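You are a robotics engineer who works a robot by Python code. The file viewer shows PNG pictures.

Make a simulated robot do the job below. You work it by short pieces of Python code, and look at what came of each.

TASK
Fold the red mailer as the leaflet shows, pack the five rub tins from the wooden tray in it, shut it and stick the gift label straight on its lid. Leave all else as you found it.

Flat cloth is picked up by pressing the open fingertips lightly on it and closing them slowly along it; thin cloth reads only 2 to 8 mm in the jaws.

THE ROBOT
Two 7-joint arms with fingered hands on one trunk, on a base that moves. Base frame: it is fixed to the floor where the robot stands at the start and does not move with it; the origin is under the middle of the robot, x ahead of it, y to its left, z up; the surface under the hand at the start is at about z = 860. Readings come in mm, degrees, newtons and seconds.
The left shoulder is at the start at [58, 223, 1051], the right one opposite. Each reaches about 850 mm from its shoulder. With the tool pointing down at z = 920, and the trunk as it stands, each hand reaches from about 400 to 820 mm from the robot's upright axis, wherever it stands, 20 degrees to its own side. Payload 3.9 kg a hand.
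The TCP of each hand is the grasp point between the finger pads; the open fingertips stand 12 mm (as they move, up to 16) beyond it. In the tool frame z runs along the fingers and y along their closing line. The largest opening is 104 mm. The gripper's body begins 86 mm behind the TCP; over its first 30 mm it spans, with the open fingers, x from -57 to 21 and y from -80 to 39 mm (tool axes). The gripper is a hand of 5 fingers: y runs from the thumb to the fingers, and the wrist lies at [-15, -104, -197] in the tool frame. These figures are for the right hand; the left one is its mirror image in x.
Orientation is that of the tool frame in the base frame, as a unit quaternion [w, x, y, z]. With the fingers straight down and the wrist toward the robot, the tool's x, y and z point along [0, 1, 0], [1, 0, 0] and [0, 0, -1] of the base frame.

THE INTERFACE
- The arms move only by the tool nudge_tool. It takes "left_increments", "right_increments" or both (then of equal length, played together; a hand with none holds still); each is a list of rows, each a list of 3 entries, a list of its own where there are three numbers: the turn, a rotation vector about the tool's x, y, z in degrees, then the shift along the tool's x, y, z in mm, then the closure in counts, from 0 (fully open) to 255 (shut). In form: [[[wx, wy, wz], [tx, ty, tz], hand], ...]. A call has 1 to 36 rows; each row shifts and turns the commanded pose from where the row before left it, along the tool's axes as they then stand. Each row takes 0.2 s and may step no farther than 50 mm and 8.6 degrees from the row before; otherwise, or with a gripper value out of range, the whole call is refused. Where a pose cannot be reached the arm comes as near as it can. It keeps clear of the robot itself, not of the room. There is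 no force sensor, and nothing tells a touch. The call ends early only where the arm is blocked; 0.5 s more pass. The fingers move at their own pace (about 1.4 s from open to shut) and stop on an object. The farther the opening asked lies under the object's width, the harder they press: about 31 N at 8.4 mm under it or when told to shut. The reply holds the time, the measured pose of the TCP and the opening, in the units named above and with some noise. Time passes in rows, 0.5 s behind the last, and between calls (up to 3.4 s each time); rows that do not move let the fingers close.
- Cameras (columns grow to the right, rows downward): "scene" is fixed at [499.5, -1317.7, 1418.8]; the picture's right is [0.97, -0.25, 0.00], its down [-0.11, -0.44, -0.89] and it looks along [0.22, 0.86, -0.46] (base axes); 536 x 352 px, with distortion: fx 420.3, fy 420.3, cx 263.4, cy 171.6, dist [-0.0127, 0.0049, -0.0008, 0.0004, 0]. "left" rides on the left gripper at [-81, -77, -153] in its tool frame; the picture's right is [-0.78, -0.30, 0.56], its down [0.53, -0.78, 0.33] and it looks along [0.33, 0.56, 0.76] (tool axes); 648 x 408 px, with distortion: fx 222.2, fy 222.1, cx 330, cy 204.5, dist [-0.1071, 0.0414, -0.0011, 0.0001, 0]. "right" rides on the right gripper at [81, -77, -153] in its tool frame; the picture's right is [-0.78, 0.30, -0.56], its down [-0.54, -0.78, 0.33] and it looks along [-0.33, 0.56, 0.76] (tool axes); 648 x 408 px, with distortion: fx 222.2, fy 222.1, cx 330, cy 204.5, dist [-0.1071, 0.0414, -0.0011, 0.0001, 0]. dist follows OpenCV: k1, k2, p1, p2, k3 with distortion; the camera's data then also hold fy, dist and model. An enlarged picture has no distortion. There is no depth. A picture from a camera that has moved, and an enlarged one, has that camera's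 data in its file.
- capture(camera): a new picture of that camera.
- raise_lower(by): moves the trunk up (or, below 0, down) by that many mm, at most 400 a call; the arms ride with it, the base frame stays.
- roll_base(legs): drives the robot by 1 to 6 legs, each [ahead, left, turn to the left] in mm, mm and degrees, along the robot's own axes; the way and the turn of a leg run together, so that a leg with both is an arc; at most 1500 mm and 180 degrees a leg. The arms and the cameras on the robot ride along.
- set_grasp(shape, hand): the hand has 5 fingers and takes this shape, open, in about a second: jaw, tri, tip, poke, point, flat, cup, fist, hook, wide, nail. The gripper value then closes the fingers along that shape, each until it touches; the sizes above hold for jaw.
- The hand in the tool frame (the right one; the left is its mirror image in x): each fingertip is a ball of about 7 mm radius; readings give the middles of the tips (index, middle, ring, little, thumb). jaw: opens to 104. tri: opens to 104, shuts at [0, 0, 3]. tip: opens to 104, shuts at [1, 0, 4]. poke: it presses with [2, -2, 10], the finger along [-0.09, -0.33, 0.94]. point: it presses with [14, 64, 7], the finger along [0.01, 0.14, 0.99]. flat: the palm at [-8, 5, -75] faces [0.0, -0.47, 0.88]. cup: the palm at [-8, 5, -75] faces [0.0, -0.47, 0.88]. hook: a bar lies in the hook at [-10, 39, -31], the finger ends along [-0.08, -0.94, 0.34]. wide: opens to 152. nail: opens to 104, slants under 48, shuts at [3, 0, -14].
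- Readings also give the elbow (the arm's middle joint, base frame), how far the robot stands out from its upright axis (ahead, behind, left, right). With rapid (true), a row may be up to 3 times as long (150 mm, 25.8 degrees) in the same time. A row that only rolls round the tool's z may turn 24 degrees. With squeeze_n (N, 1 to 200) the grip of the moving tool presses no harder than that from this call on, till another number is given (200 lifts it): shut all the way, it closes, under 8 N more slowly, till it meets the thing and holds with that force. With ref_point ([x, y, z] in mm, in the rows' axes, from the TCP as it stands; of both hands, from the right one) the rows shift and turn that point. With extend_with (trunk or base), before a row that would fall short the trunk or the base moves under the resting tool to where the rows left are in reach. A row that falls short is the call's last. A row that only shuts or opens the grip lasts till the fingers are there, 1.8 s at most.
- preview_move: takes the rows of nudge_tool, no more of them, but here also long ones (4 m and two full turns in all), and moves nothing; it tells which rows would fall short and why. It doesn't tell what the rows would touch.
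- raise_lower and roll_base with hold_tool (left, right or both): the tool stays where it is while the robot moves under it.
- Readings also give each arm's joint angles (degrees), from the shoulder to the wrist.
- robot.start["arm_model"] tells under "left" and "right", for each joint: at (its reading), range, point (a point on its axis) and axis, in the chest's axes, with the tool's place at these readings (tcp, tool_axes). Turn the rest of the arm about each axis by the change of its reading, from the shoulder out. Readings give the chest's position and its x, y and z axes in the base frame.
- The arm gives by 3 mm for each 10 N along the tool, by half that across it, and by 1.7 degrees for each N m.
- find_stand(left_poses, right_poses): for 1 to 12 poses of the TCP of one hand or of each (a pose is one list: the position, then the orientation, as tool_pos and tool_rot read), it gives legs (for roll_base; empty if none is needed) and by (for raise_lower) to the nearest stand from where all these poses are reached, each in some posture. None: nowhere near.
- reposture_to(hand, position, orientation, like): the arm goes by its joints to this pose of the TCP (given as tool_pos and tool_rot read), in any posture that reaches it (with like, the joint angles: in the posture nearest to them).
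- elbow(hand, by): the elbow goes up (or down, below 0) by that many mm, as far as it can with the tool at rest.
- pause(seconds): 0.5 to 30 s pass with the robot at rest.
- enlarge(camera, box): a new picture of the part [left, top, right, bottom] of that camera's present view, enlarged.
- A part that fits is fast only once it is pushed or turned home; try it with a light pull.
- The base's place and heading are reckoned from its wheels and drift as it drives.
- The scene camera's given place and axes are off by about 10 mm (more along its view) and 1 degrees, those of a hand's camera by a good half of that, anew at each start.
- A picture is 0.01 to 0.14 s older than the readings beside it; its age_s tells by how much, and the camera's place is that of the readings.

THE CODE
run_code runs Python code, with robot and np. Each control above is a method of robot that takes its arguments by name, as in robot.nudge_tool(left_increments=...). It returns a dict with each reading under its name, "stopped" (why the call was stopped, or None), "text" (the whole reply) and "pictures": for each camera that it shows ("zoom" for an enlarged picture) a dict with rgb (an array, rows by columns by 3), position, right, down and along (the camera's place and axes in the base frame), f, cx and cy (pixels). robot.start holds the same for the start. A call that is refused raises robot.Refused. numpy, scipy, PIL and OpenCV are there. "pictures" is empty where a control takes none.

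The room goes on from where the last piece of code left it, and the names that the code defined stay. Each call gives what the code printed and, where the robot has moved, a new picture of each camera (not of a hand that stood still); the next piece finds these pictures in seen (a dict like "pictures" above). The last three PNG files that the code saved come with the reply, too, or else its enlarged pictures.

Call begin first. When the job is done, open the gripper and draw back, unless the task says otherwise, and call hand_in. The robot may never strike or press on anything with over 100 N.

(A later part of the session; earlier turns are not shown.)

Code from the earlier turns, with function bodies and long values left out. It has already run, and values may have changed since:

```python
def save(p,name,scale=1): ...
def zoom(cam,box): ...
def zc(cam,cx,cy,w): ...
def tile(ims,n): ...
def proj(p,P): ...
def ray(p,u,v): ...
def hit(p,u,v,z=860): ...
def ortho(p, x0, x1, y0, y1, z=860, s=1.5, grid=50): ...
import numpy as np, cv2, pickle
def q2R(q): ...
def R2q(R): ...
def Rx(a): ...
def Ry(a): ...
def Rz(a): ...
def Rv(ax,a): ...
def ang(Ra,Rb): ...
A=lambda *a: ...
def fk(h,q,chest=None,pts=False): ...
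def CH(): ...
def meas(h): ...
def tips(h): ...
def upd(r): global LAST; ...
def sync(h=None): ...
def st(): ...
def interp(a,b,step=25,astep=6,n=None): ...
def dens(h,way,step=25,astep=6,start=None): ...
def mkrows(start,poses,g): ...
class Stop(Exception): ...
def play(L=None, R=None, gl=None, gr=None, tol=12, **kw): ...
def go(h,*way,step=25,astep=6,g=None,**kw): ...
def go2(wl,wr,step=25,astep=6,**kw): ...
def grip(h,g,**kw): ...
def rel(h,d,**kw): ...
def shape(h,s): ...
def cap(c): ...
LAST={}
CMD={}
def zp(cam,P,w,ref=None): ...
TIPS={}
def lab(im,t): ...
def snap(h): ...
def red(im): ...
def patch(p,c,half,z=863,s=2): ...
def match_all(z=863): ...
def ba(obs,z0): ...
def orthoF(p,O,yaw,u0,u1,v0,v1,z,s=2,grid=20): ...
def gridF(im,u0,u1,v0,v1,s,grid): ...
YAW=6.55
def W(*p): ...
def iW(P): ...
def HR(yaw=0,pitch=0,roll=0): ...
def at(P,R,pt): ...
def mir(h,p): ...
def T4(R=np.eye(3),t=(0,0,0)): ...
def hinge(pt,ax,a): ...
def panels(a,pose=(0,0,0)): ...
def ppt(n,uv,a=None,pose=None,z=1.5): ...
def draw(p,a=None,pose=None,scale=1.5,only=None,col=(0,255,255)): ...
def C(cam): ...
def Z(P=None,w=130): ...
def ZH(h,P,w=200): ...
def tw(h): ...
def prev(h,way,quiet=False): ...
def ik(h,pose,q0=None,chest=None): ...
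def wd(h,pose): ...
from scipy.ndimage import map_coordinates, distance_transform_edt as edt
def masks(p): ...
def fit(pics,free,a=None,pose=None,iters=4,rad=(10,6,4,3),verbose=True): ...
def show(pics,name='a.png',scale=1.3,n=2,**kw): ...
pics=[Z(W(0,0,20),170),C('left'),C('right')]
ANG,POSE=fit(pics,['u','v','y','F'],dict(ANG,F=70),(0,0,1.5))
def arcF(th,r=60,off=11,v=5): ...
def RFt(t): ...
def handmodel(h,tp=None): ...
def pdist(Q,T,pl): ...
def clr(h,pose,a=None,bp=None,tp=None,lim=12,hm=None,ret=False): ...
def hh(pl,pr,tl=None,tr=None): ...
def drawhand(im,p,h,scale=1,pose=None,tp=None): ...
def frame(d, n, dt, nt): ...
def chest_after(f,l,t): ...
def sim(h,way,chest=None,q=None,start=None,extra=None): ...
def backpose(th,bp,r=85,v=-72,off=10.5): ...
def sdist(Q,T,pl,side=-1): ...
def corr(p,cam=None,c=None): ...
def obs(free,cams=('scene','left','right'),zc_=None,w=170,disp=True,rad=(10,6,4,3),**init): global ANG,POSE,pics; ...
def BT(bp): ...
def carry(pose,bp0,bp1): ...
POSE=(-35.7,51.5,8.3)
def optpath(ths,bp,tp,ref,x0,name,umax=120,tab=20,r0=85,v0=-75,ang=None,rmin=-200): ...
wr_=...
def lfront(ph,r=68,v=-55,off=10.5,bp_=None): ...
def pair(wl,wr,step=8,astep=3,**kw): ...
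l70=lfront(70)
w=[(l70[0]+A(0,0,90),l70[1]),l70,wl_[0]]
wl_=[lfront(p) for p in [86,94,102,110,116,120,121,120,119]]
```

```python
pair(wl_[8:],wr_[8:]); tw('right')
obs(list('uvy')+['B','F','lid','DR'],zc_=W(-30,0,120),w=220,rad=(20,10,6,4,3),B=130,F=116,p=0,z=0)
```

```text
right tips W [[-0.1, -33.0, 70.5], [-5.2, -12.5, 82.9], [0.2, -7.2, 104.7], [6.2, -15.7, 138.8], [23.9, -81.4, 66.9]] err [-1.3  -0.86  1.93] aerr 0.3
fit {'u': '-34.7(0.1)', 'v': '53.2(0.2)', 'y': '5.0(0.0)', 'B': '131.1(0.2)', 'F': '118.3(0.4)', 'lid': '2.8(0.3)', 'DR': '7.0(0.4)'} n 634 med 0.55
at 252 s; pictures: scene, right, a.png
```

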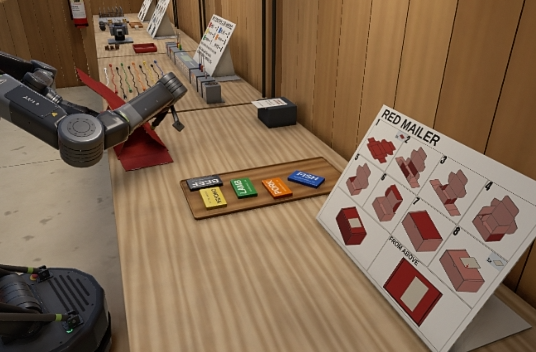

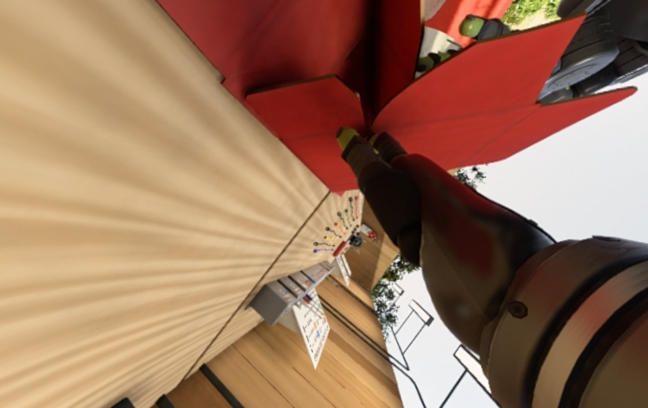

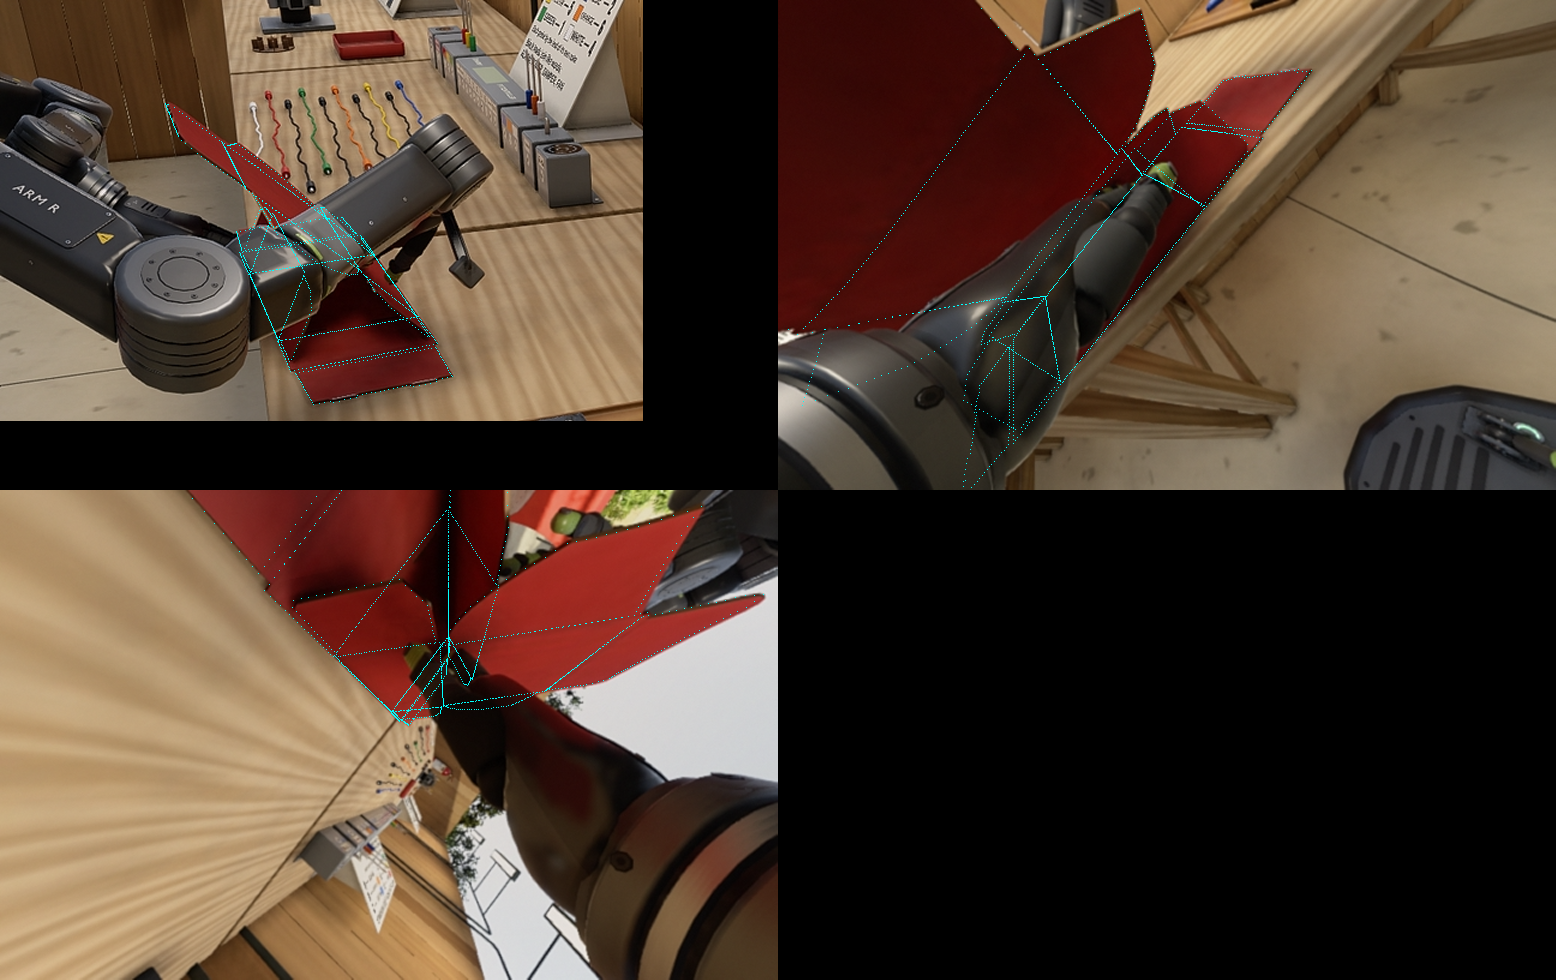

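```python
rel('right',Rz(YAW+5)@A(-1.1,0,-1.0))
pair([lfront(p) for p in (113,106,99,92,84,74)],wr_[7:1:-1])
obs(list('uvy')+['B','F','lid','DR','BR'],zc_=W(-30,0,120),w=220,rad=(15,10,6,4,3),B=88,F=88,lid=0)
```

```text
fit {'u': '-33.9(0.1)', 'v': '51.5(0.2)', 'y': '4.9(0.0)', 'B': '91.9(0.2)', 'F': '92.3(0.3)', 'lid': '3.2(0.2)', 'DR': '8.7(0.3)', 'BR': '0.8(0.5)'} n 838 med 1.23
at 256 s; pictures: scene, right, left, a.png
```

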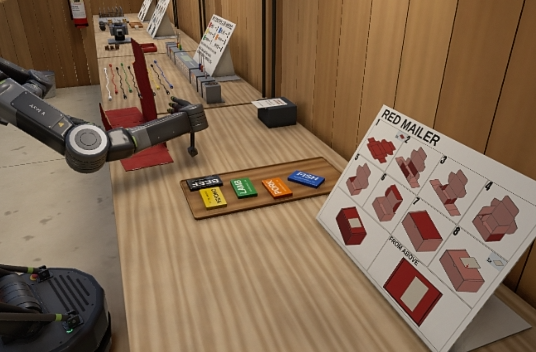

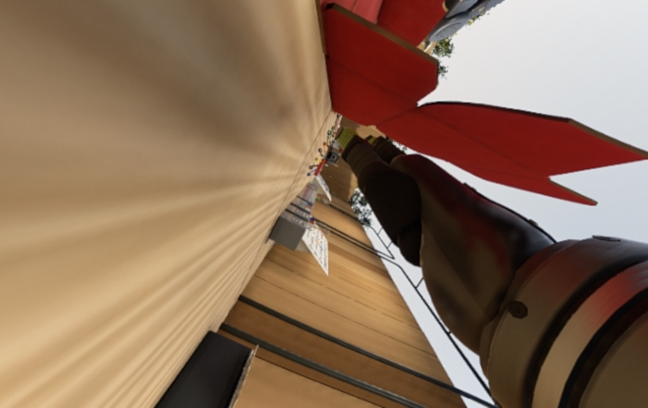

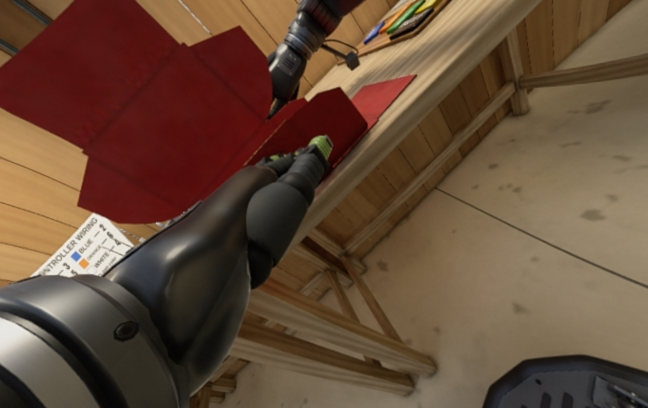

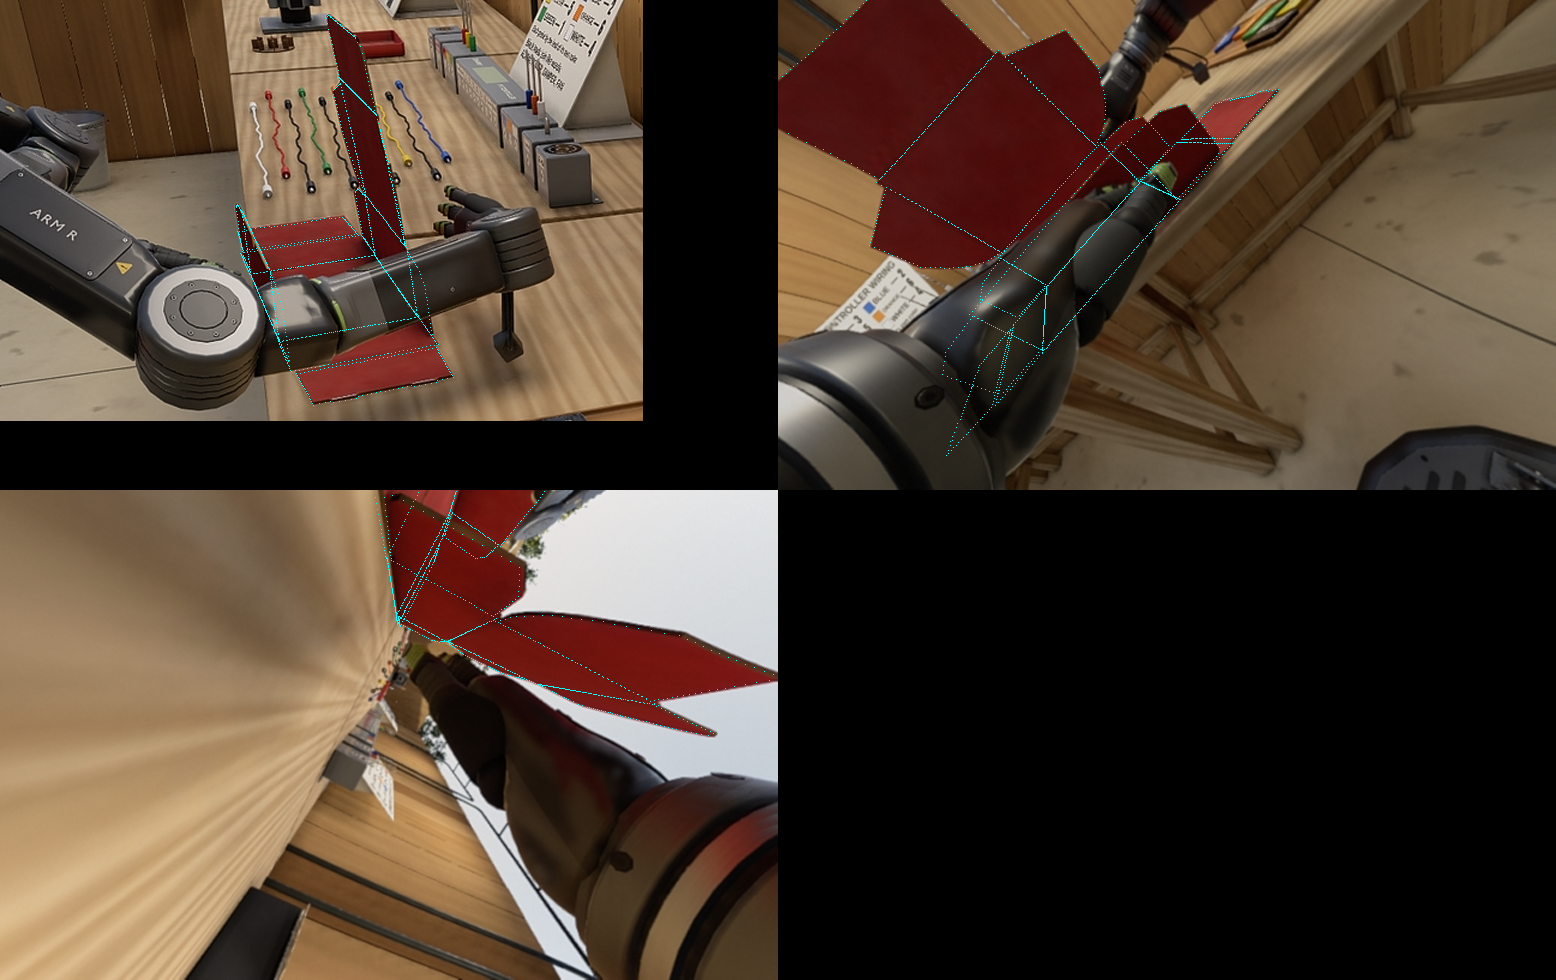

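```python
p,R=CMD['right']
go('right',(p+Rz(YAW)@A(20,-60,50),R),(p+Rz(YAW)@A(-20,-150,110),HR(75,10)),(W(-60,-260,170),HR(30,0)))
rel('left',Rz(YAW)@A(-20,0,90))
go('left',(W(-80,270,170),HR(-10,0)))
shape('left','jaw'); shape('right','jaw'); play(L=[CMD['left']]*4,R=[CMD['right']]*4); st()
obs(list('uvy')+['B','F','lid','DR','DL','T'],zc_=W(-30,0,120),w=200)
```

```text
STOPPED None ['left']
time_s: 265.0
left_tool_pos: [209.8, 51.2, 935.1]
left_tool_rot: [0.141, 0.767, 0.616, 0.114]
left_gripper_width: 0.0
left_shape: flat
left_fingertips: [[-11.9, 92.8, -21.3], [9.9, 106.0, -19.2], [33.2, 97.6, -24.1], [54.2, 72.8, -33.5], [-40.3, 56.2, -46.2]]
left_joint angles: [59.5, 11.3, -96.7, 143.9, 0.8, -99.6, 74.8]
left_elbow: [94.9, 393.0, 1000.8]
left hand out of reach, approached as far as the arm can: row 4 (row 4: joint 4 at its end (1 is at the shoulder); short by 19.0 mm and 0.0 degrees)
right_tool_pos: [413.5, -176.6, 1028.9]
right_tool_rot: [0.0, 0.45, 0.893, 0.0]
right_gripper
left pos [209.8  51.2 935.1] err [  4.36   0.33 -20.07] aerr 0.3 w 0.0 flat q [60, 11, -97, 144, 1, -100, 75]
right pos [ 413.5 -176.6 1028.9] err [-1.78 -0.13  0.9 ] aerr 0.0 w 96.2 flat q [60, 110, -53, 135, 88, -52, 24]
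Traceback (most recent call last):
  File "code50", line 4, in <module>
    rel('left',Rz(YAW)@A(-20,0,90))
    ~~~^^^^^^^^^^^^^^^^^^^^^^^^^^^^
Stop
at 265 s; pictures: scene, right, left
```

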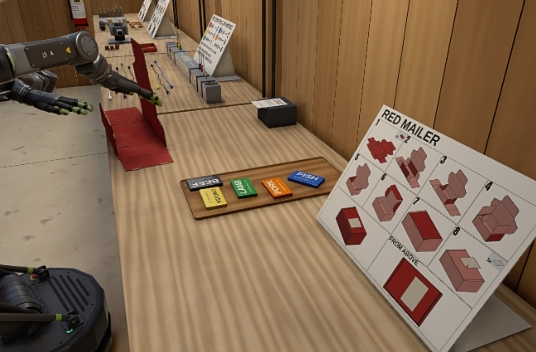

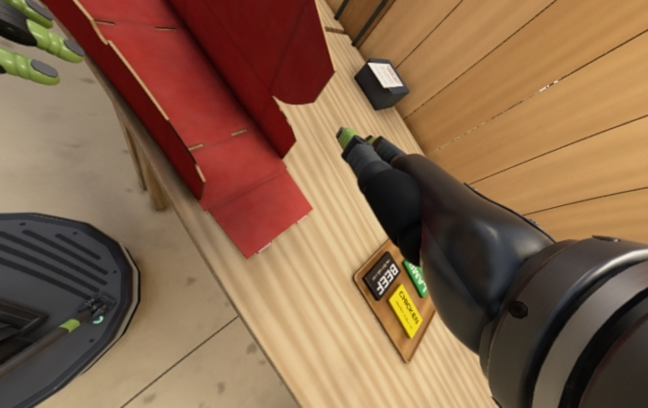

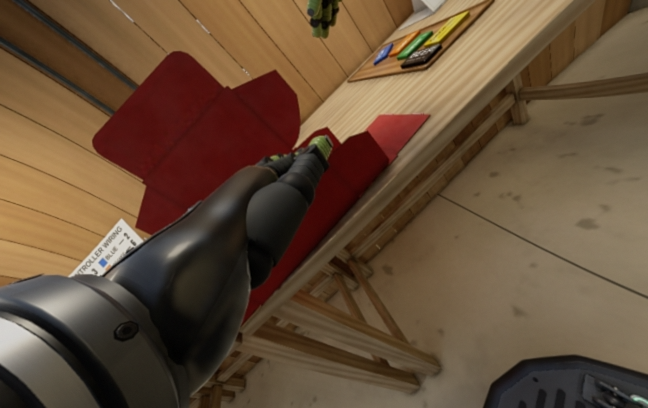

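```python
def gop(h,*way,**kw):
    if not prev(h,way,quiet=True): raise Stop()
    return go(h,*way,**kw)
def chk(h,way,a=None,lim=15,tp=None,step=25):
    hm=handmodel(h,tp); best={}
    for k,w in enumerate(dens(h,way,step,10)):
        for n,(d,part) in clr(h,w,a,hm=hm,ret=True).items():
            if d<best.get(n,(lim,))[0]: best[n]=(round(d),part,k)
    print(h,'min clearances',best)
way=[(W(-170,60,140),HR(-15,0)),(W(-130,200,180),HR(-10,0)),(W(-80,290,170),HR(-10,0))]
chk('left',way,lim=40); gop('left',*way)
shape('left','jaw'); shape('right','jaw'); play(L=[CMD['left']]*4,R=[CMD['right']]*4); st()
obs(list('uvy')+['B','F','lid','DR','DL','T'],zc_=W(-30,0,120),w=200)
```

```text
left min clearances {'DL': (7, 'middle3', 14)}
left pos [ 331.7  366.9 1028.6] err [-0.97 -0.76  0.6 ] aerr 0.3 w 103.1 jaw q [70, 43, -52, 110, 64, -84, 27]
right pos [ 415.  -175.4 1028.6] err [-0.28  1.07  0.6 ] aerr 0.1 w 95.3 jaw q [60, 110, -53, 135, 88, -52, 23]
fit {'u': '-34.0(0.1)', 'v': '52.1(0.2)', 'y': '4.7(0.0)', 'B': '90.8(0.2)', 'F': '92.3(0.3)', 'lid': '4.2(0.3)', 'DR': '9.0(0.3)', 'DL': '0.8(0.3)', 'T': '-0.1(0.4)'} n 612 med 0.85
at 273 s; pictures: scene, left, a.png
```

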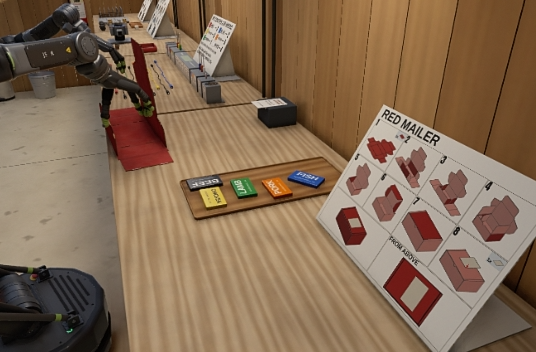

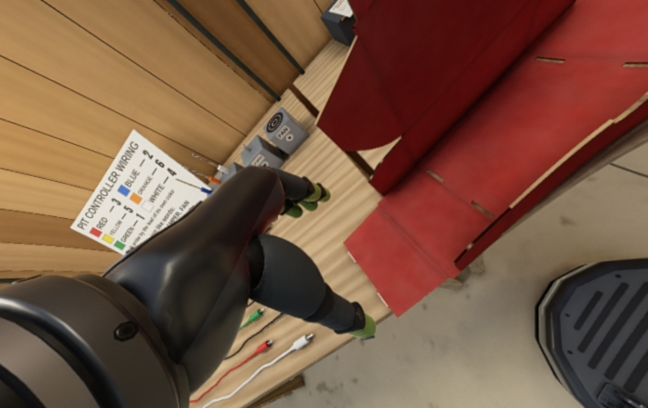

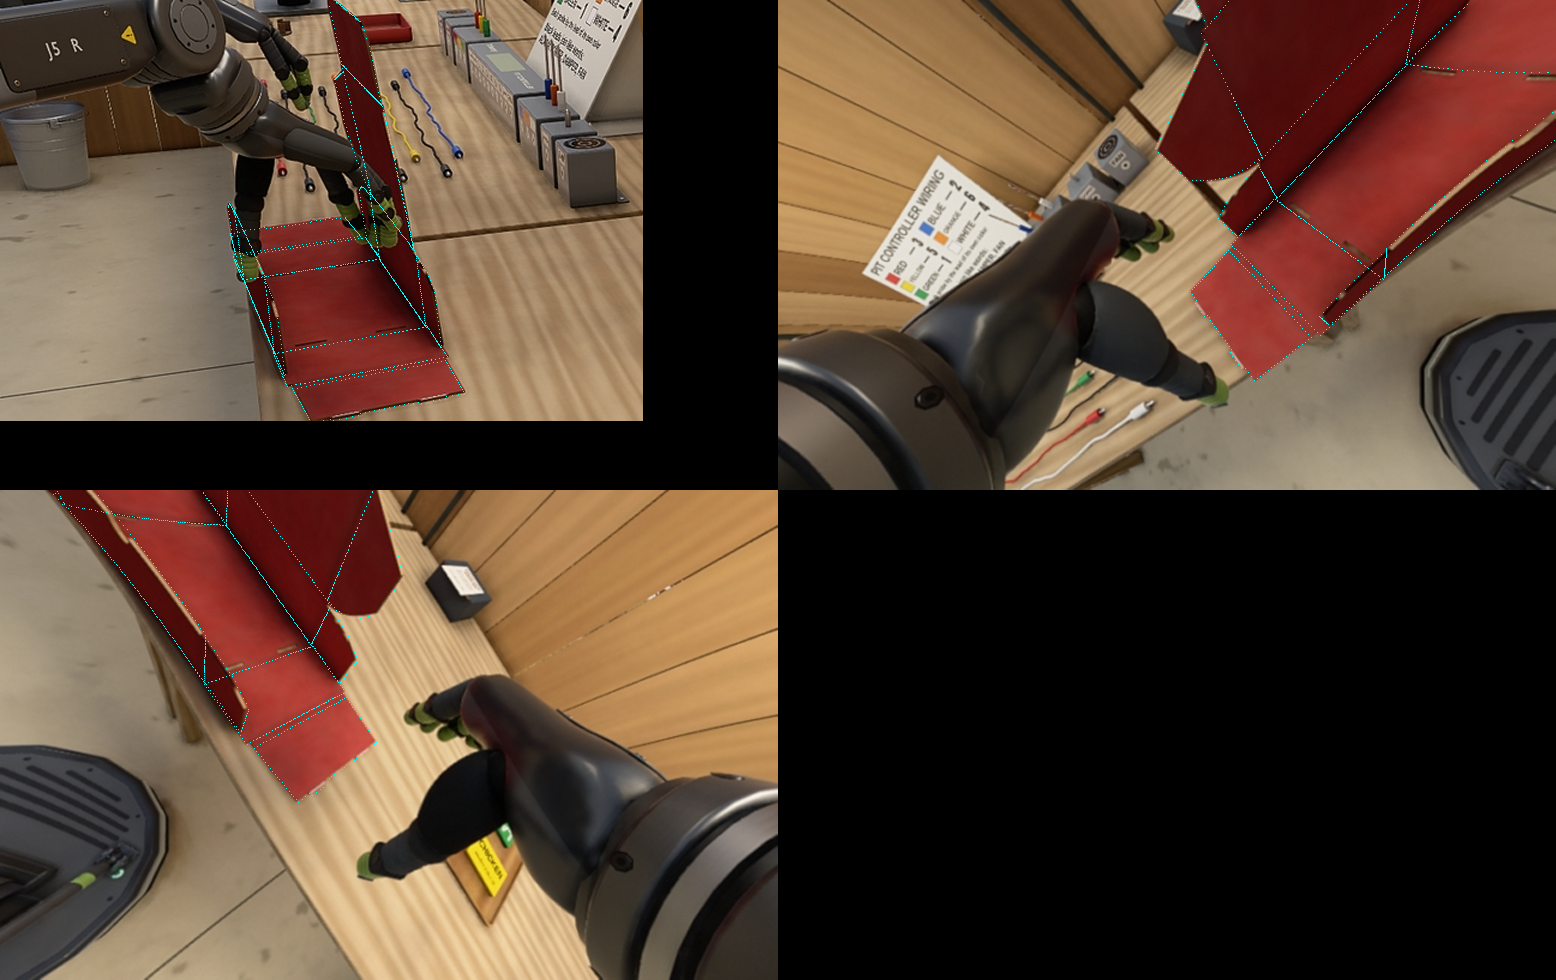

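```python
POSE=POSE[:3]; ANG.update(T=0,DL=0,BR=0)
def BW(*p): T=BT(POSE); return T[:3,:3]@A(*p)+T[:3,3]
def iB(P): T=BT(POSE); return (np.asarray(P,float)-T[:3,3])@T[:3,:3]
def BR_(h,yaw=0,pitch=0,roll=0):
    s=1 if h=='right' else -1
    return HR(POSE[2]+s*yaw,pitch,s*roll)
def MB(h,u,v,z): return BW(u,v if h=='right' else -v,z)   # right-hand coordinates, mirrored for the left
def tb(h): print(h,'tips B',np.round(iB(tips(h)),0).tolist(),'err',np.round((meas(h)[0]-CMD[h][0])@Rz(YAW+POSE[2]),1),'aerr %.1f'%ang(meas(h)[1],CMD[h][1]))
grip('left',40); JAW40=np.array(LAST['left_fingertips'])*A(-1,1,1); print(LAST['left_gripper_width'],JAW40.tolist())
def holdpose(h,z=13,u=0,v=-48,yaw=0,pitch=0): return (MB(h,u,v,z),BR_(h,yaw,pitch))
for u,yaw,pt in [(0,0,0),(-3,15,0),(0,30,0),(-3,45,0)]:
    hp=holdpose('left',14,u=u,yaw=yaw,pitch=pt); print(u,yaw,clr('left',hp,lim=30), '|',clr('left',(hp[0]+A(0,0,90),hp[1]),lim=30))
PT=TIPS['point',0]
def earpose(h,ear,ph,yaw,pitch=25,r=58,z=45,off=9.5,roll=0):
    s=-1 if ear[0]=='F' else 1; t=1 if ear[1]=='L' else -1
    P=ppt(ear,(s*(77+z),t*(110.5+r)),dict(ANG,**{ear:ph}),z=1.5-off)
    return at(P,BR_(h,yaw,pitch,roll),mir(h,PT[0]))
hp=holdpose('left',14,u=-3,yaw=15)
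for ear,yaws,a0 in [('FR',[45,45,55,75,90,100,105],{}),('BR',[85,85,85,80,75,70,65],dict(FR=93))]:
    phs=[-10,0,30,60,90,120,138]; w=[earpose('right',ear,p,y) for p,y in zip(phs,yaws)]
    sim('right',w,extra=lambda k,x:(clr('right',x,dict(ANG,**a0,**{ear:max(phs[k],0)}),tp=PT,lim=20),hh(hp,x,tr=PT)))
```

```text
87.5 [[5.5, 48.9, 4.9], [-11.6, 50.3, 4.6], [-27.3, 51.7, 0.2], [-42.8, 51.9, -15.5], [-0.5, -47.4, 4.6]]
0 0 floor:-3(thumb3) table:0(thumb3) B:2(middle1) F:6(thumb1) BL:22(little3) lid:24(ring1) L:26(little3) | lid:-3(middle1) DL:14(little3) B:19(middle3) F:20(thumb3)
-3 15 floor:-3(thumb3) table:0(thumb3) B:3(ring2) F:4(thumb1) lid:23(ring1) BL:29(little2) | lid:-1(middle1) F:19(thumb3) B:20(ring3) DL:20(little2)
0 30 floor:-3(thumb3) B:-0(ring2) table:0(thumb3) F:11(thumb1) lid:17(little1) | lid:-4(ring2) B:16(ring3) DL:25(palm) F:26(thumb3)
-3 45 floor:-3(thumb3) table:0(thumb3) B:3(little3) F:16(thumb1) lid:17(little1) L:22(thumb3) FL:26(thumb1) | lid:-1(little2) B:20(ring3) F:30(thumb3)
[ 106  116 -145  142   18  -11   36] e 4.3 wd 244 elb [-412 -541  270] ('FR:10(index3)', (162, 'camera', 'index1'))
[ 106  115 -144  141   19  -10   36] e 0.0 wd 251 elb [-403 -542  271] ('FR:0(index3)', (165, 'camera', 'index1'))
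[  81  100 -118  130   15    3   47] e 0.1 wd 304 elb [-323 -537  317] ('FR:0(index3)', (169, 'camera', 'index1'))
[  76   88 -105  112  -20   28   81] e 0.1 wd 387 elb [-257 -513  304] ('FR:0(index3)', (167, 'camera', 'index2'))
[  78   76 -104   98  -22   44   81] e 0.0 wd 443 elb [-199 -476  290] ('FR:-0(index3)', (140, 'palm', 'index3'))
[  80   67 -103   92  -23   51   80] e 0.0 wd 468 elb [-163 -443  282] ('FR:0(index3) DR:10(palm) BR:16(palm)', (112, 'palm', 'index2'))
[  80   63 -103   90  -24   54   80] e 0.0 wd 474 elb [-149 -427  280] ('FR:-0(index3) DR:7(palm) BR:18(palm)', (100, 'palm', 'index2'))
[ 53  64 -61  70 141 -63 -90] e 0.0 wd 539 elb [-175 -439  225] ('BR:10(index3)', (183, 'index2', 'index3'))
[ 52  66 -61  73 142 -62 -90] e 0.0 wd 531 elb [-183 -447  228] ('BR:0(index3)', (183, 'index1', 'index3'))
[ 48  71 -61  82 144 -57 -90] e 0.0 wd 503 elb [-201 -467  238] ('BR:0(index3)', (176, 'index1', 'index3'))
[ 44  76 -62  95 146 -44 -87] e 0.0 wd 457 elb [-222 -487  254] ('BR:0(index3)', (159, 'index1', 'index3'))
[ 44  78 -64 104 142 -32 -81] e 0.0 wd 420 elb [-229 -492  260] ('BR:0(index3) FR:15(index3)', (133, 'index1', 'index3'))
[ 48  77 -70 110 132 -21 -67] e 0.0 wd 397 elb [-221 -487  258] ('BR:0(index3) FR:6(thumb3) DR:19(palm)', (103, 'index1', 'index3'))
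[ 56  76 -80 113 116 -13 -48] e 0.1 wd 384 elb [-211 -481  262] ('BR:0(index3) FR:0(thumb3) DR:10(palm)', (86, 'index1', 'index3'))
at 276 s; pictures: scene, left
```

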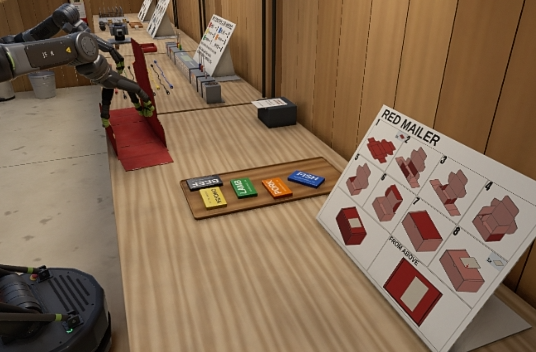

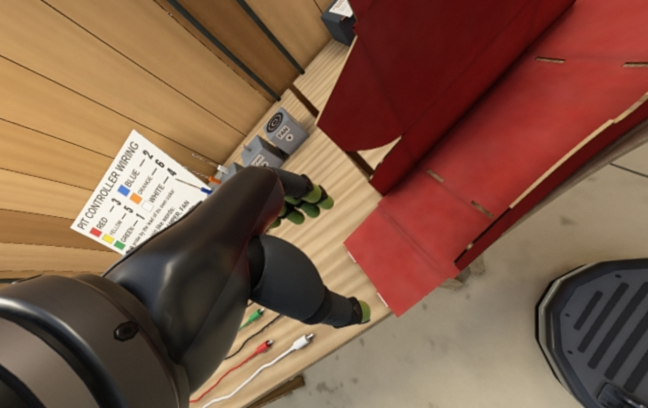

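```python
def hold_in(h,u=-8,v=-45,yaw=60,z=8,g=40,via=None):
    hp=lambda uu,zz: holdpose(h,zz,uu,v,yaw)
    way=(via or [])+[hp(u-18,125),hp(u-8,60),hp(u,22)]
    chk(h,way,lim=15)
    gop(h,*way,g=g,step=20); go(h,hp(u,z),step=4); tb(h)
hold_in('left',via=[(BW(-60,170,150),BR_('left',40))])
shape('right','point'); play(R=[CMD['right']]*4); print(LAST['right_fingertips'])
phs=[-12,0,15,30,45,60,75,90,105,120,132]
yF=lambda p: np.interp(p,[0,60,138],[68,78,100])
w=[earpose('right','FR',p,yF(p)) for p in phs]
pre=[(w[0][0]+Rz(YAW)@A(-10,-30,90),w[0][1]),w[0]]
chk('right',pre,lim=25)
if prev('right',pre+w[2::2]):
    go('right',*pre,step=20); tb('right')
    go('right',*w[1:],step=10); tb('right'); tb('left')
    obs(list('uvy')+['B','F','FR'],FR=128,rad=(15,10,6,4,3))
```

```text
left min clearances {'floor': (5, 'thumb3', 14), 'B': (12, 'little3', 14), 'table': (8, 'thumb3', 14)}
left tips B [[12.0, -5.0, 14.0], [26.0, 5.0, 15.0], [41.0, 11.0, 17.0], [54.0, 19.0, 33.0], [-34.0, 88.0, 13.0]] err [-0.7 -2.5  8.5] aerr 0.8
[[12.8, 59.5, 3.0], [-9.8, -7.6, -58.1], [-25.4, -10.8, -63.1], [-37.2, -9.7, -67.0], [18.1, 31.2, -26.0]]
right min clearances {'FR': (11, 'index3', 8)}
every row is in reach
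right tips B [[-97.0, -164.0, 46.0], [-108.0, -252.0, 73.0], [-95.0, -263.0, 76.0], [-85.0, -268.0, 80.0], [-116.0, -197.0, 60.0]] err [-0.9  0.1 -0.4] aerr 0.2
right tips B [[-28.0, -76.0, 48.0], [8.0, -160.0, 72.0], [24.0, -163.0, 75.0], [36.0, -161.0, 79.0], [-27.0, -116.0, 59.0]] err [-1.3 -0.3  1. ] aerr 0.2
left tips B [[12.0, -3.0, 12.0], [26.0, 7.0, 14.0], [42.0, 12.0, 16.0], [55.0, 19.0, 32.0], [-33.0, 86.0, 11.0]] err [ 0.  -2.1  7.9] aerr 0.6
fit {'u': '-30.3(0.1)', 'v': '56.2(0.3)', 'y': '6.6(0.0)', 'B': '89.7(0.1)', 'F': '86.1(0.3)', 'FR': '0.9(0.4)'} n 485 med 0.70
at 294 s; pictures: scene, right, left, a.png
```

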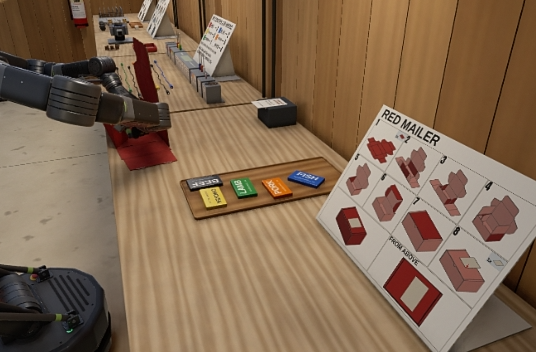

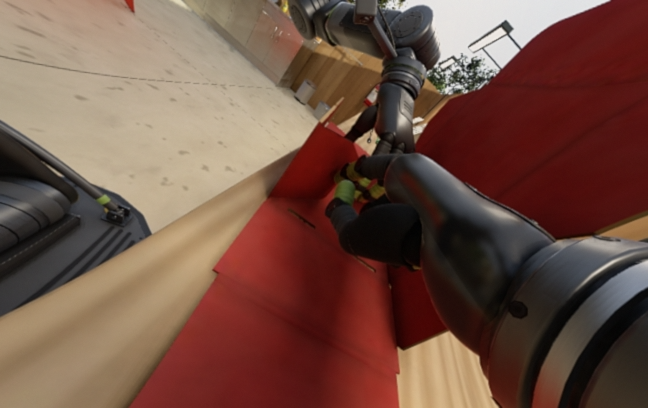

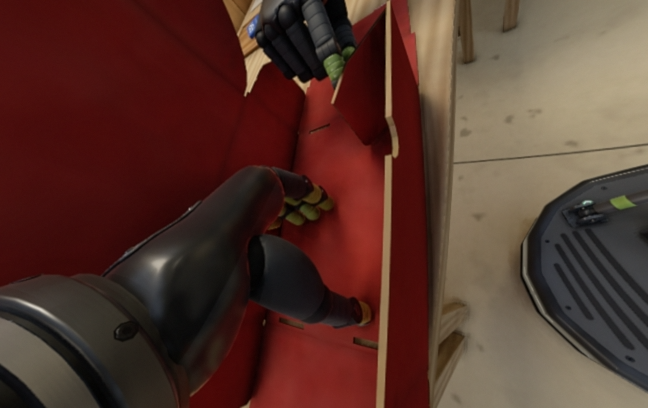

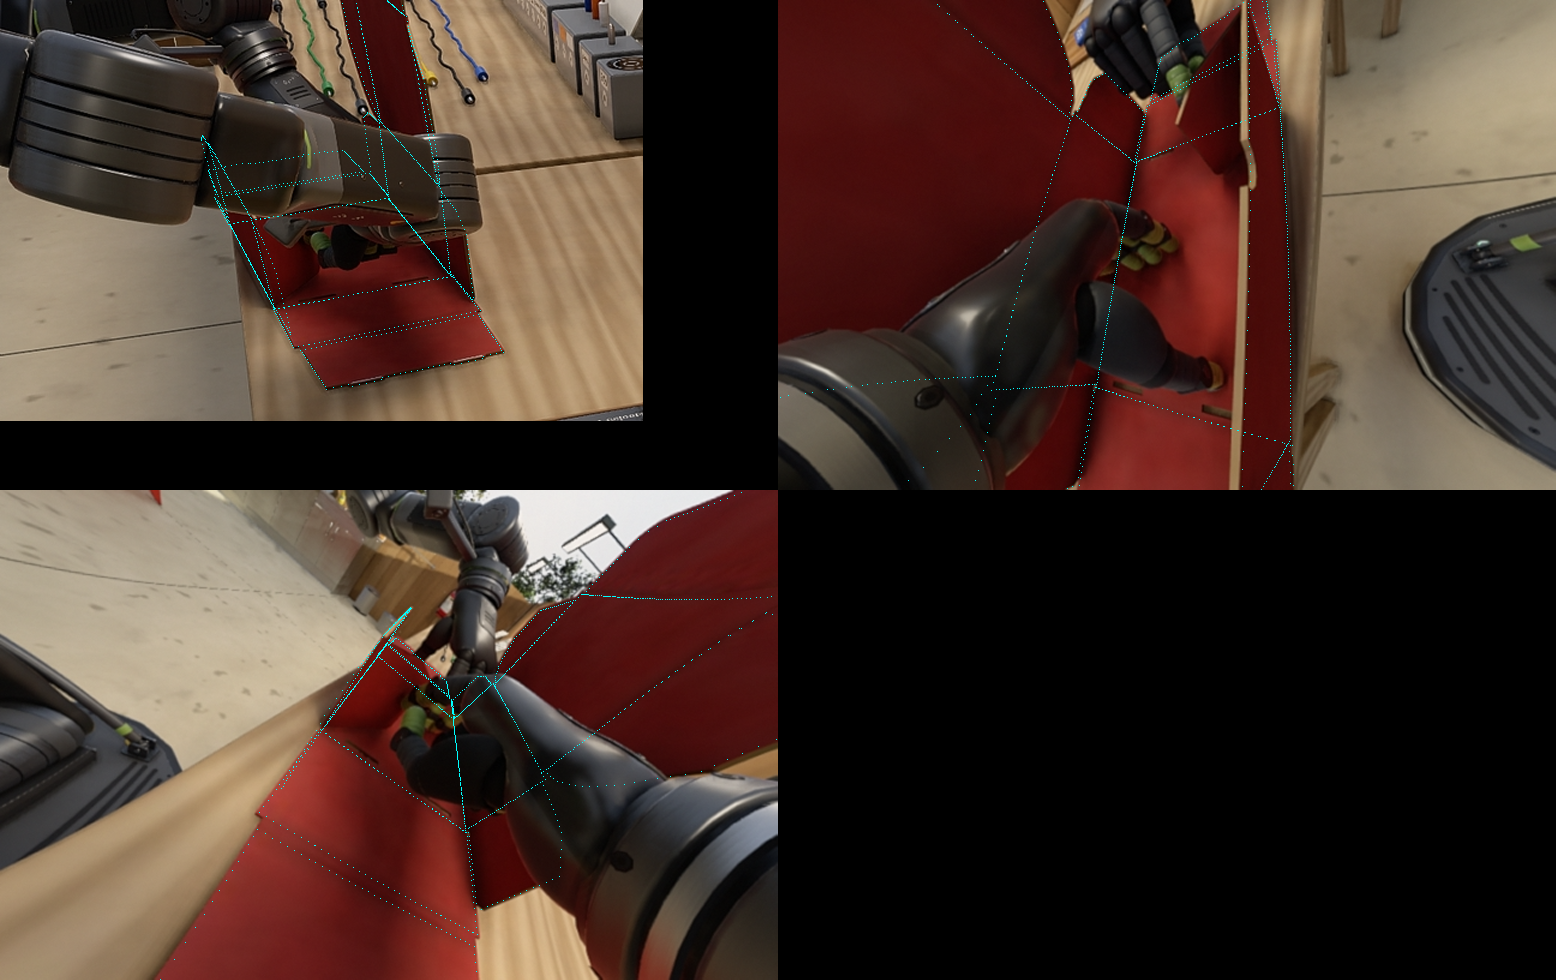

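```python
EDG={'FR':[(-157,-115),(-154,-158),(-142,-183)],'FL':[(-157,115),(-154,158),(-142,183)],'BR':[(157,-115),(154,-158),(142,-183)],'BL':[(157,115),(154,158),(142,183)],
     'F':[(-160,-105),(-160,-15),(-160,15),(-160,105)]}
def scan(n,lo,hi,pp,key=None,edge=None,setit=True):
    key=key or n; e=np.array(edge or EDG[n],float); E=np.concatenate([np.linspace(e[i],e[i+1],12) for i in range(len(e)-1)]); best=[]
    Gs=[cv2.GaussianBlur(p['rgb'][...,1].astype(np.float32),(0,0),0.7) for p in pp]
    for a_ in np.arange(lo,hi,0.5):
        T=panels(dict(ANG,**{key:a_}),POSE)[n][0]; sc=0
        for p,G in zip(pp,Gs):
            def smp(z):
                uv=proj(p,np.c_[E,np.full(len(E),z)]@T[:3,:3].T+T[:3,3]); return map_coordinates(G,[uv[:,1],uv[:,0]],order=1,mode='constant')
            sc+=np.clip(smp(1.5)-np.maximum(smp(-2.5),smp(5.5)),-5,25).mean()
        best.append((sc,a_))
    sc,a_=max(best); print('scan',key,a_,'score %.1f'%sc)
    if setit: ANG[key]=a_
    return a_
ANG['FR']=128; scan('FR',100,150,[pics[1]])
go('right',*[earpose('right','FR',p,yF(p)) for p in (120,105,90,75)],step=12)
ANG['FR']=90
obs(list('uvy')+['B','F'],disp=False); scan('FR',70,120,[pics[1]]); show(pics[1:],scale=1.3)
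```

```text
scan FR 135.5 score 5.5
fit {'u': '-30.5(0.1)', 'v': '54.7(0.2)', 'y': '6.6(0.0)', 'B': '89.6(0.0)', 'F': '83.2(0.2)'} n 613 med 0.78
scan FR 70.0 score 1.3
at 296 s; pictures: scene, right, a.png
```

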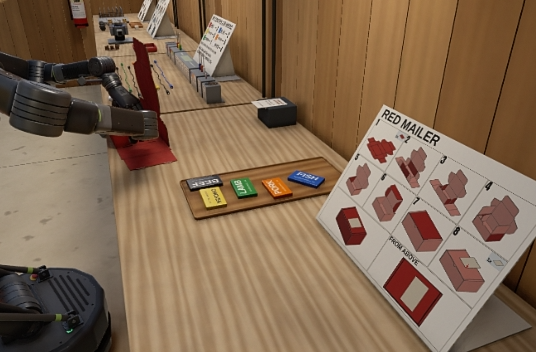

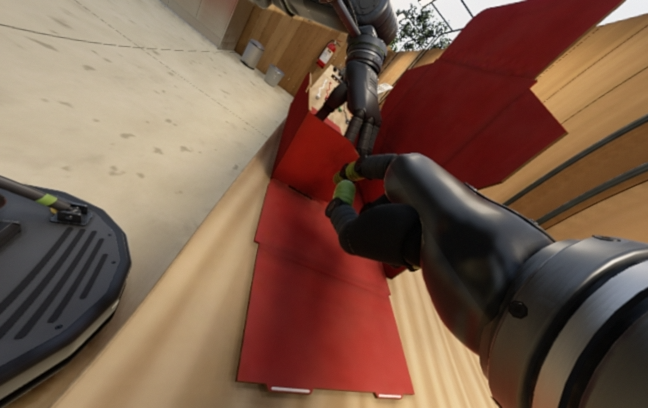

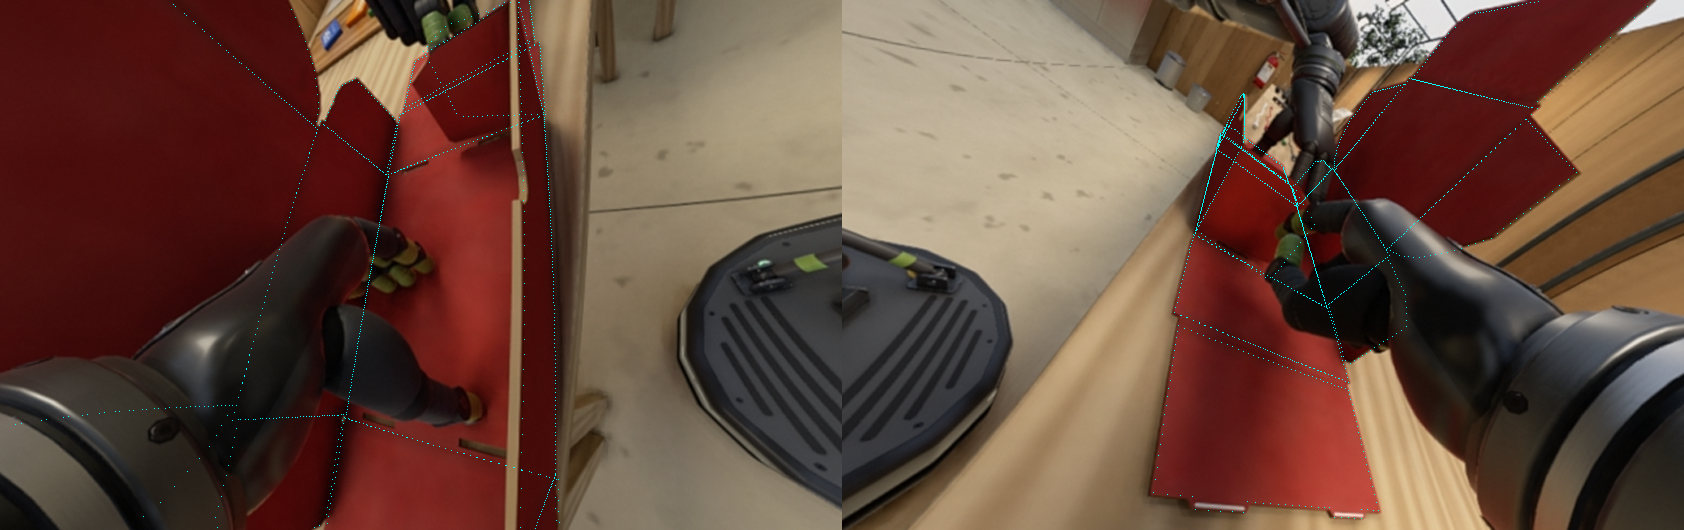

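```python
scan('F',80,100,[pics[1]])
ANG['FR']=93
z=corr(zoom('left',[270,0,450,113+20]),'left')
save(draw(z,scale=1.6),'a.png')
```

```text
scan F 84.5 score 23.8
at 296 s; pictures: a.png
```

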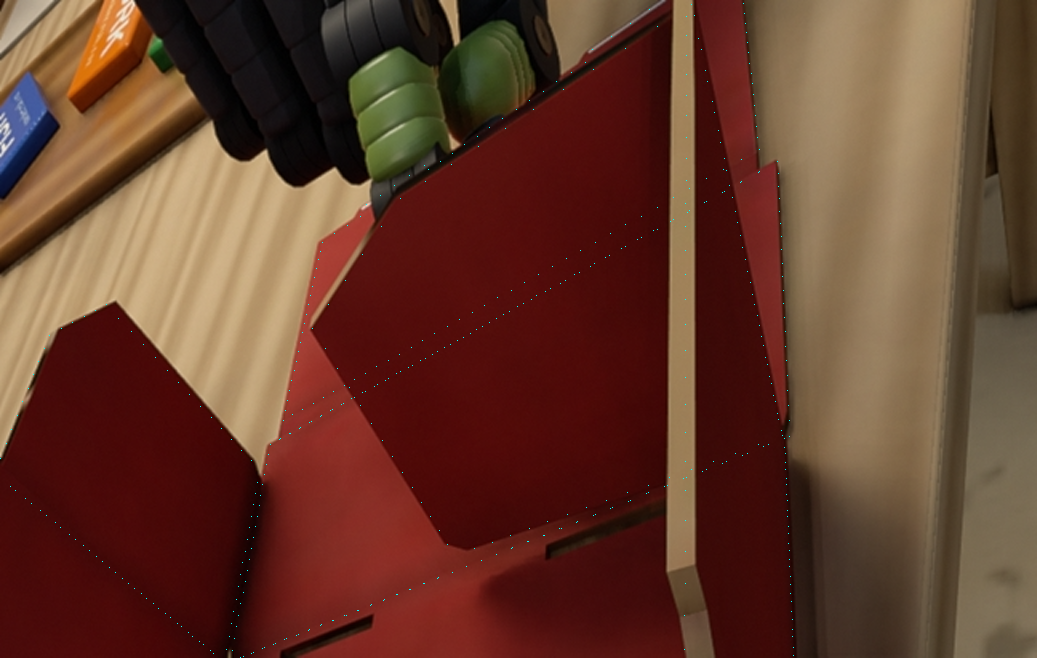

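```python
phs=[-12,0,15,30,45,60,75,90,105,120,132]
yB=lambda p: np.interp(p,[0,30,90,138],[85,85,78,70])
w=[earpose('right','BR',p,yB(p)) for p in phs]
PI=PT[0]
pre=[at(BW(0,-205,50),BR_('right',82,25),PI),at(BW(98,-205,47),BR_('right',85,25),PI),w[0]]
chk('right',pre,lim=25)
for p,x in zip(phs,w): print(p,clr('right',x,dict(ANG,BR=max(p,0)),lim=12))
if prev('right',pre+w[2::2]):
    go('right',*pre,step=15); tb('right'); a=C('left')['rgb']
    go('right',*w[1:],step=10); tb('right'); tb('left')
    ANG['BR']=130
    obs(list('uvy')+['B'],disp=False); b=draw(pics[1],scale=1)
    go('right',*[earpose('right','BR',p,yB(p)) for p in (120,105,90,75)],step=12)
    ANG['BR']=93
    obs(list('uvy')+['B'],disp=False); scan('F',78,100,[pics[1]])
    z=corr(zoom('left',[230,0,450,160]),'left')
    save(tile([a,b],2),'a.png'); save(draw(z,scale=1.8),'b.png')
```

```text
right min clearances {'BR': (10, 'index3', 7)}
-12 BR:11(index3)
0 BR:-1(index3)
15 BR:-1(index3)
30 BR:-2(index3)
45 BR:-2(index3)
60 BR:-2(index3)
75 BR:-3(index3)
90 BR:-3(index3)
105 BR:-2(index3)
120 BR:-2(index3)
132 BR:-2(index3) DR:9(palm) FR:11(thumb3)
every row is in reach
right tips B [[98.0, -163.0, 50.0], [114.0, -252.0, 73.0], [129.0, -258.0, 76.0], [141.0, -260.0, 80.0], [91.0, -201.0, 60.0]] err [-0.   0.3  0.4] aerr 0.2
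right tips B [[25.0, -82.0, 51.0], [20.0, -172.0, 74.0], [33.0, -182.0, 77.0], [44.0, -186.0, 81.0], [10.0, -117.0, 61.0]] err [-1.7 -4.9  1.1] aerr 0.6
left tips B [[9.0, -3.0, 13.0], [23.0, 8.0, 15.0], [39.0, 11.0, 17.0], [50.0, 21.0, 32.0], [-34.0, 90.0, 12.0]] err [0.1 0.3 8.2] aerr 1.1
fit {'u': '-34.9(0.3)', 'v': '61.0(0.7)', 'y': '0.8(0.1)', 'B': '91.2(0.1)'} n 123 med 1.34
fit {'u': '-33.4(0.2)', 'v': '58.4(0.8)', 'y': '0.6(0.1)', 'B': '93.9(0.2)'} n 118 med 1.08
scan F 79.0 score 0.2
at 307 s; pictures: scene, right, a.png, b.png
```

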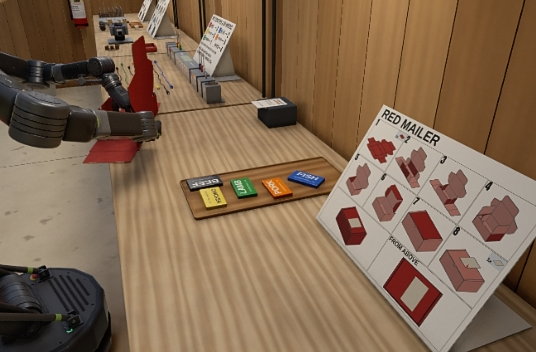

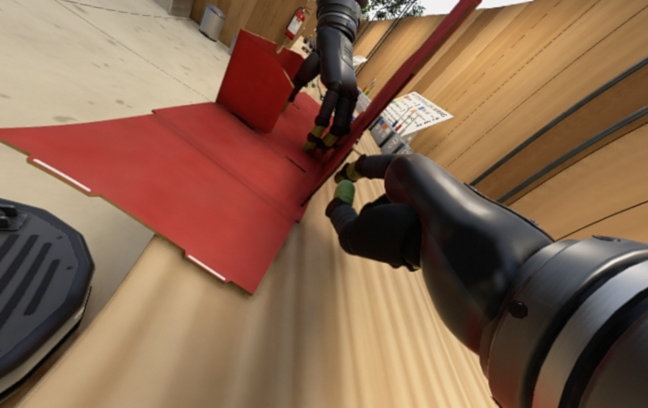

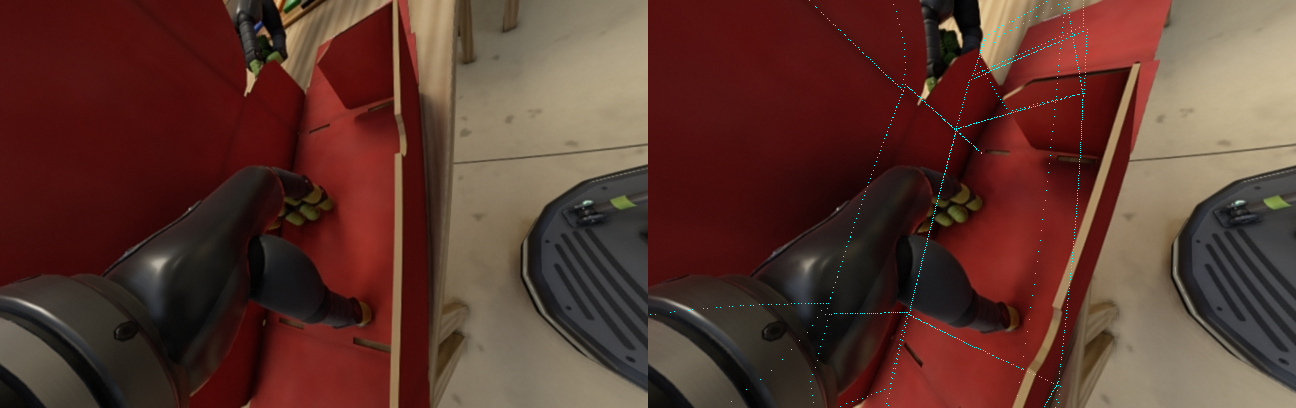

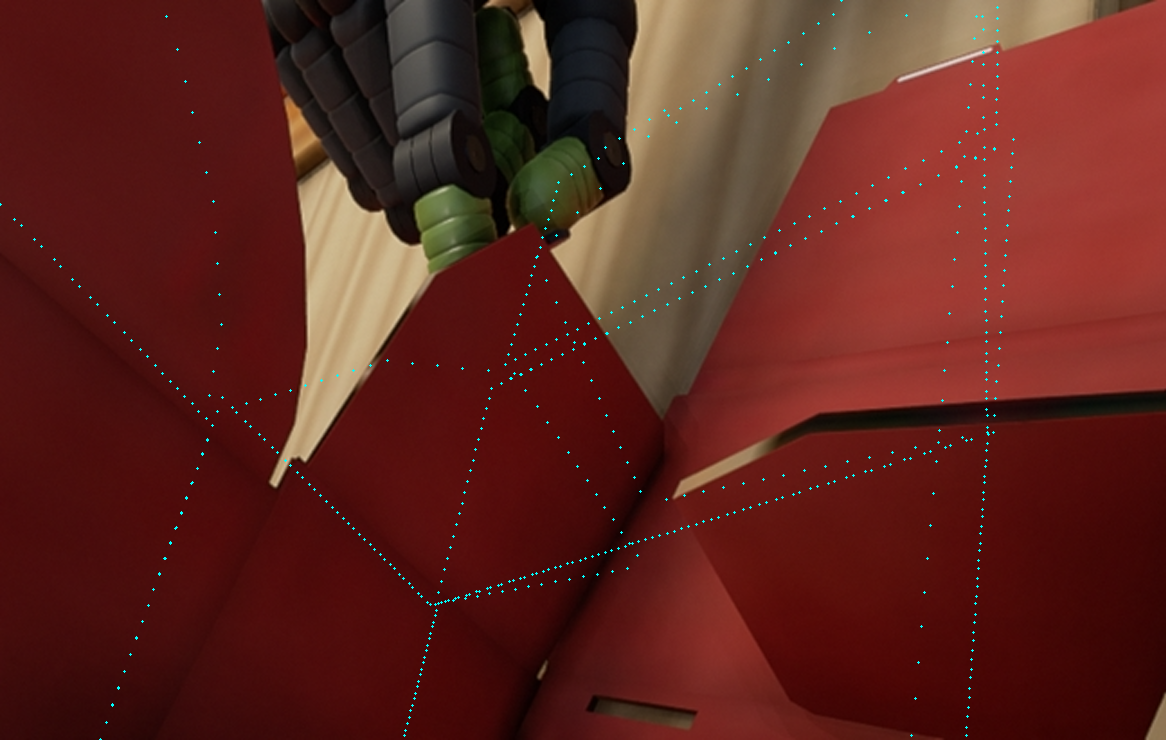

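```python
ANG.update(BR=0,F=85,B=91)
obs(list('uvy')+['B','F','BR','lid'],rad=(25,15,10,6,4,3),u=-45,v=70,y=-15)
save(tile([ZH('right',BW(77,-150,5),110)['rgb'],ZH('left',BW(77,-150,5),110)['rgb']],2),'b.png',1.2)
tb('left');tb('right');print(clr('left',meas('left'),lim=20)); print(clr('right',meas('right'),lim=20))
```

```text
fit {'u': '-41.0(0.1)', 'v': '111.2(0.2)', 'y': '-18.2(0.0)', 'B': '90.2(0.2)', 'F': '84.8(0.3)', 'BR': '3.5(0.3)', 'lid': '-0.0(0.2)'} n 658 med 0.75
left tips B [[36.0, -52.0, 12.0], [44.0, -38.0, 13.0], [58.0, -27.0, 16.0], [67.0, -15.0, 32.0], [-41.0, 16.0, 11.0]] err [-0.3 -1.7  7.3] aerr 0.9
right tips B [[83.0, -163.0, 48.0], [120.0, -247.0, 72.0], [136.0, -249.0, 75.0], [147.0, -248.0, 79.0], [85.0, -204.0, 59.0]] err [-2.2 -0.3 -0. ] aerr 0.3
floor:-1(thumb3) B:1(little3) table:2(thumb3) lid:16(little1)
BR:-0(index3)
at 307 s; pictures: a.png, b.png
```

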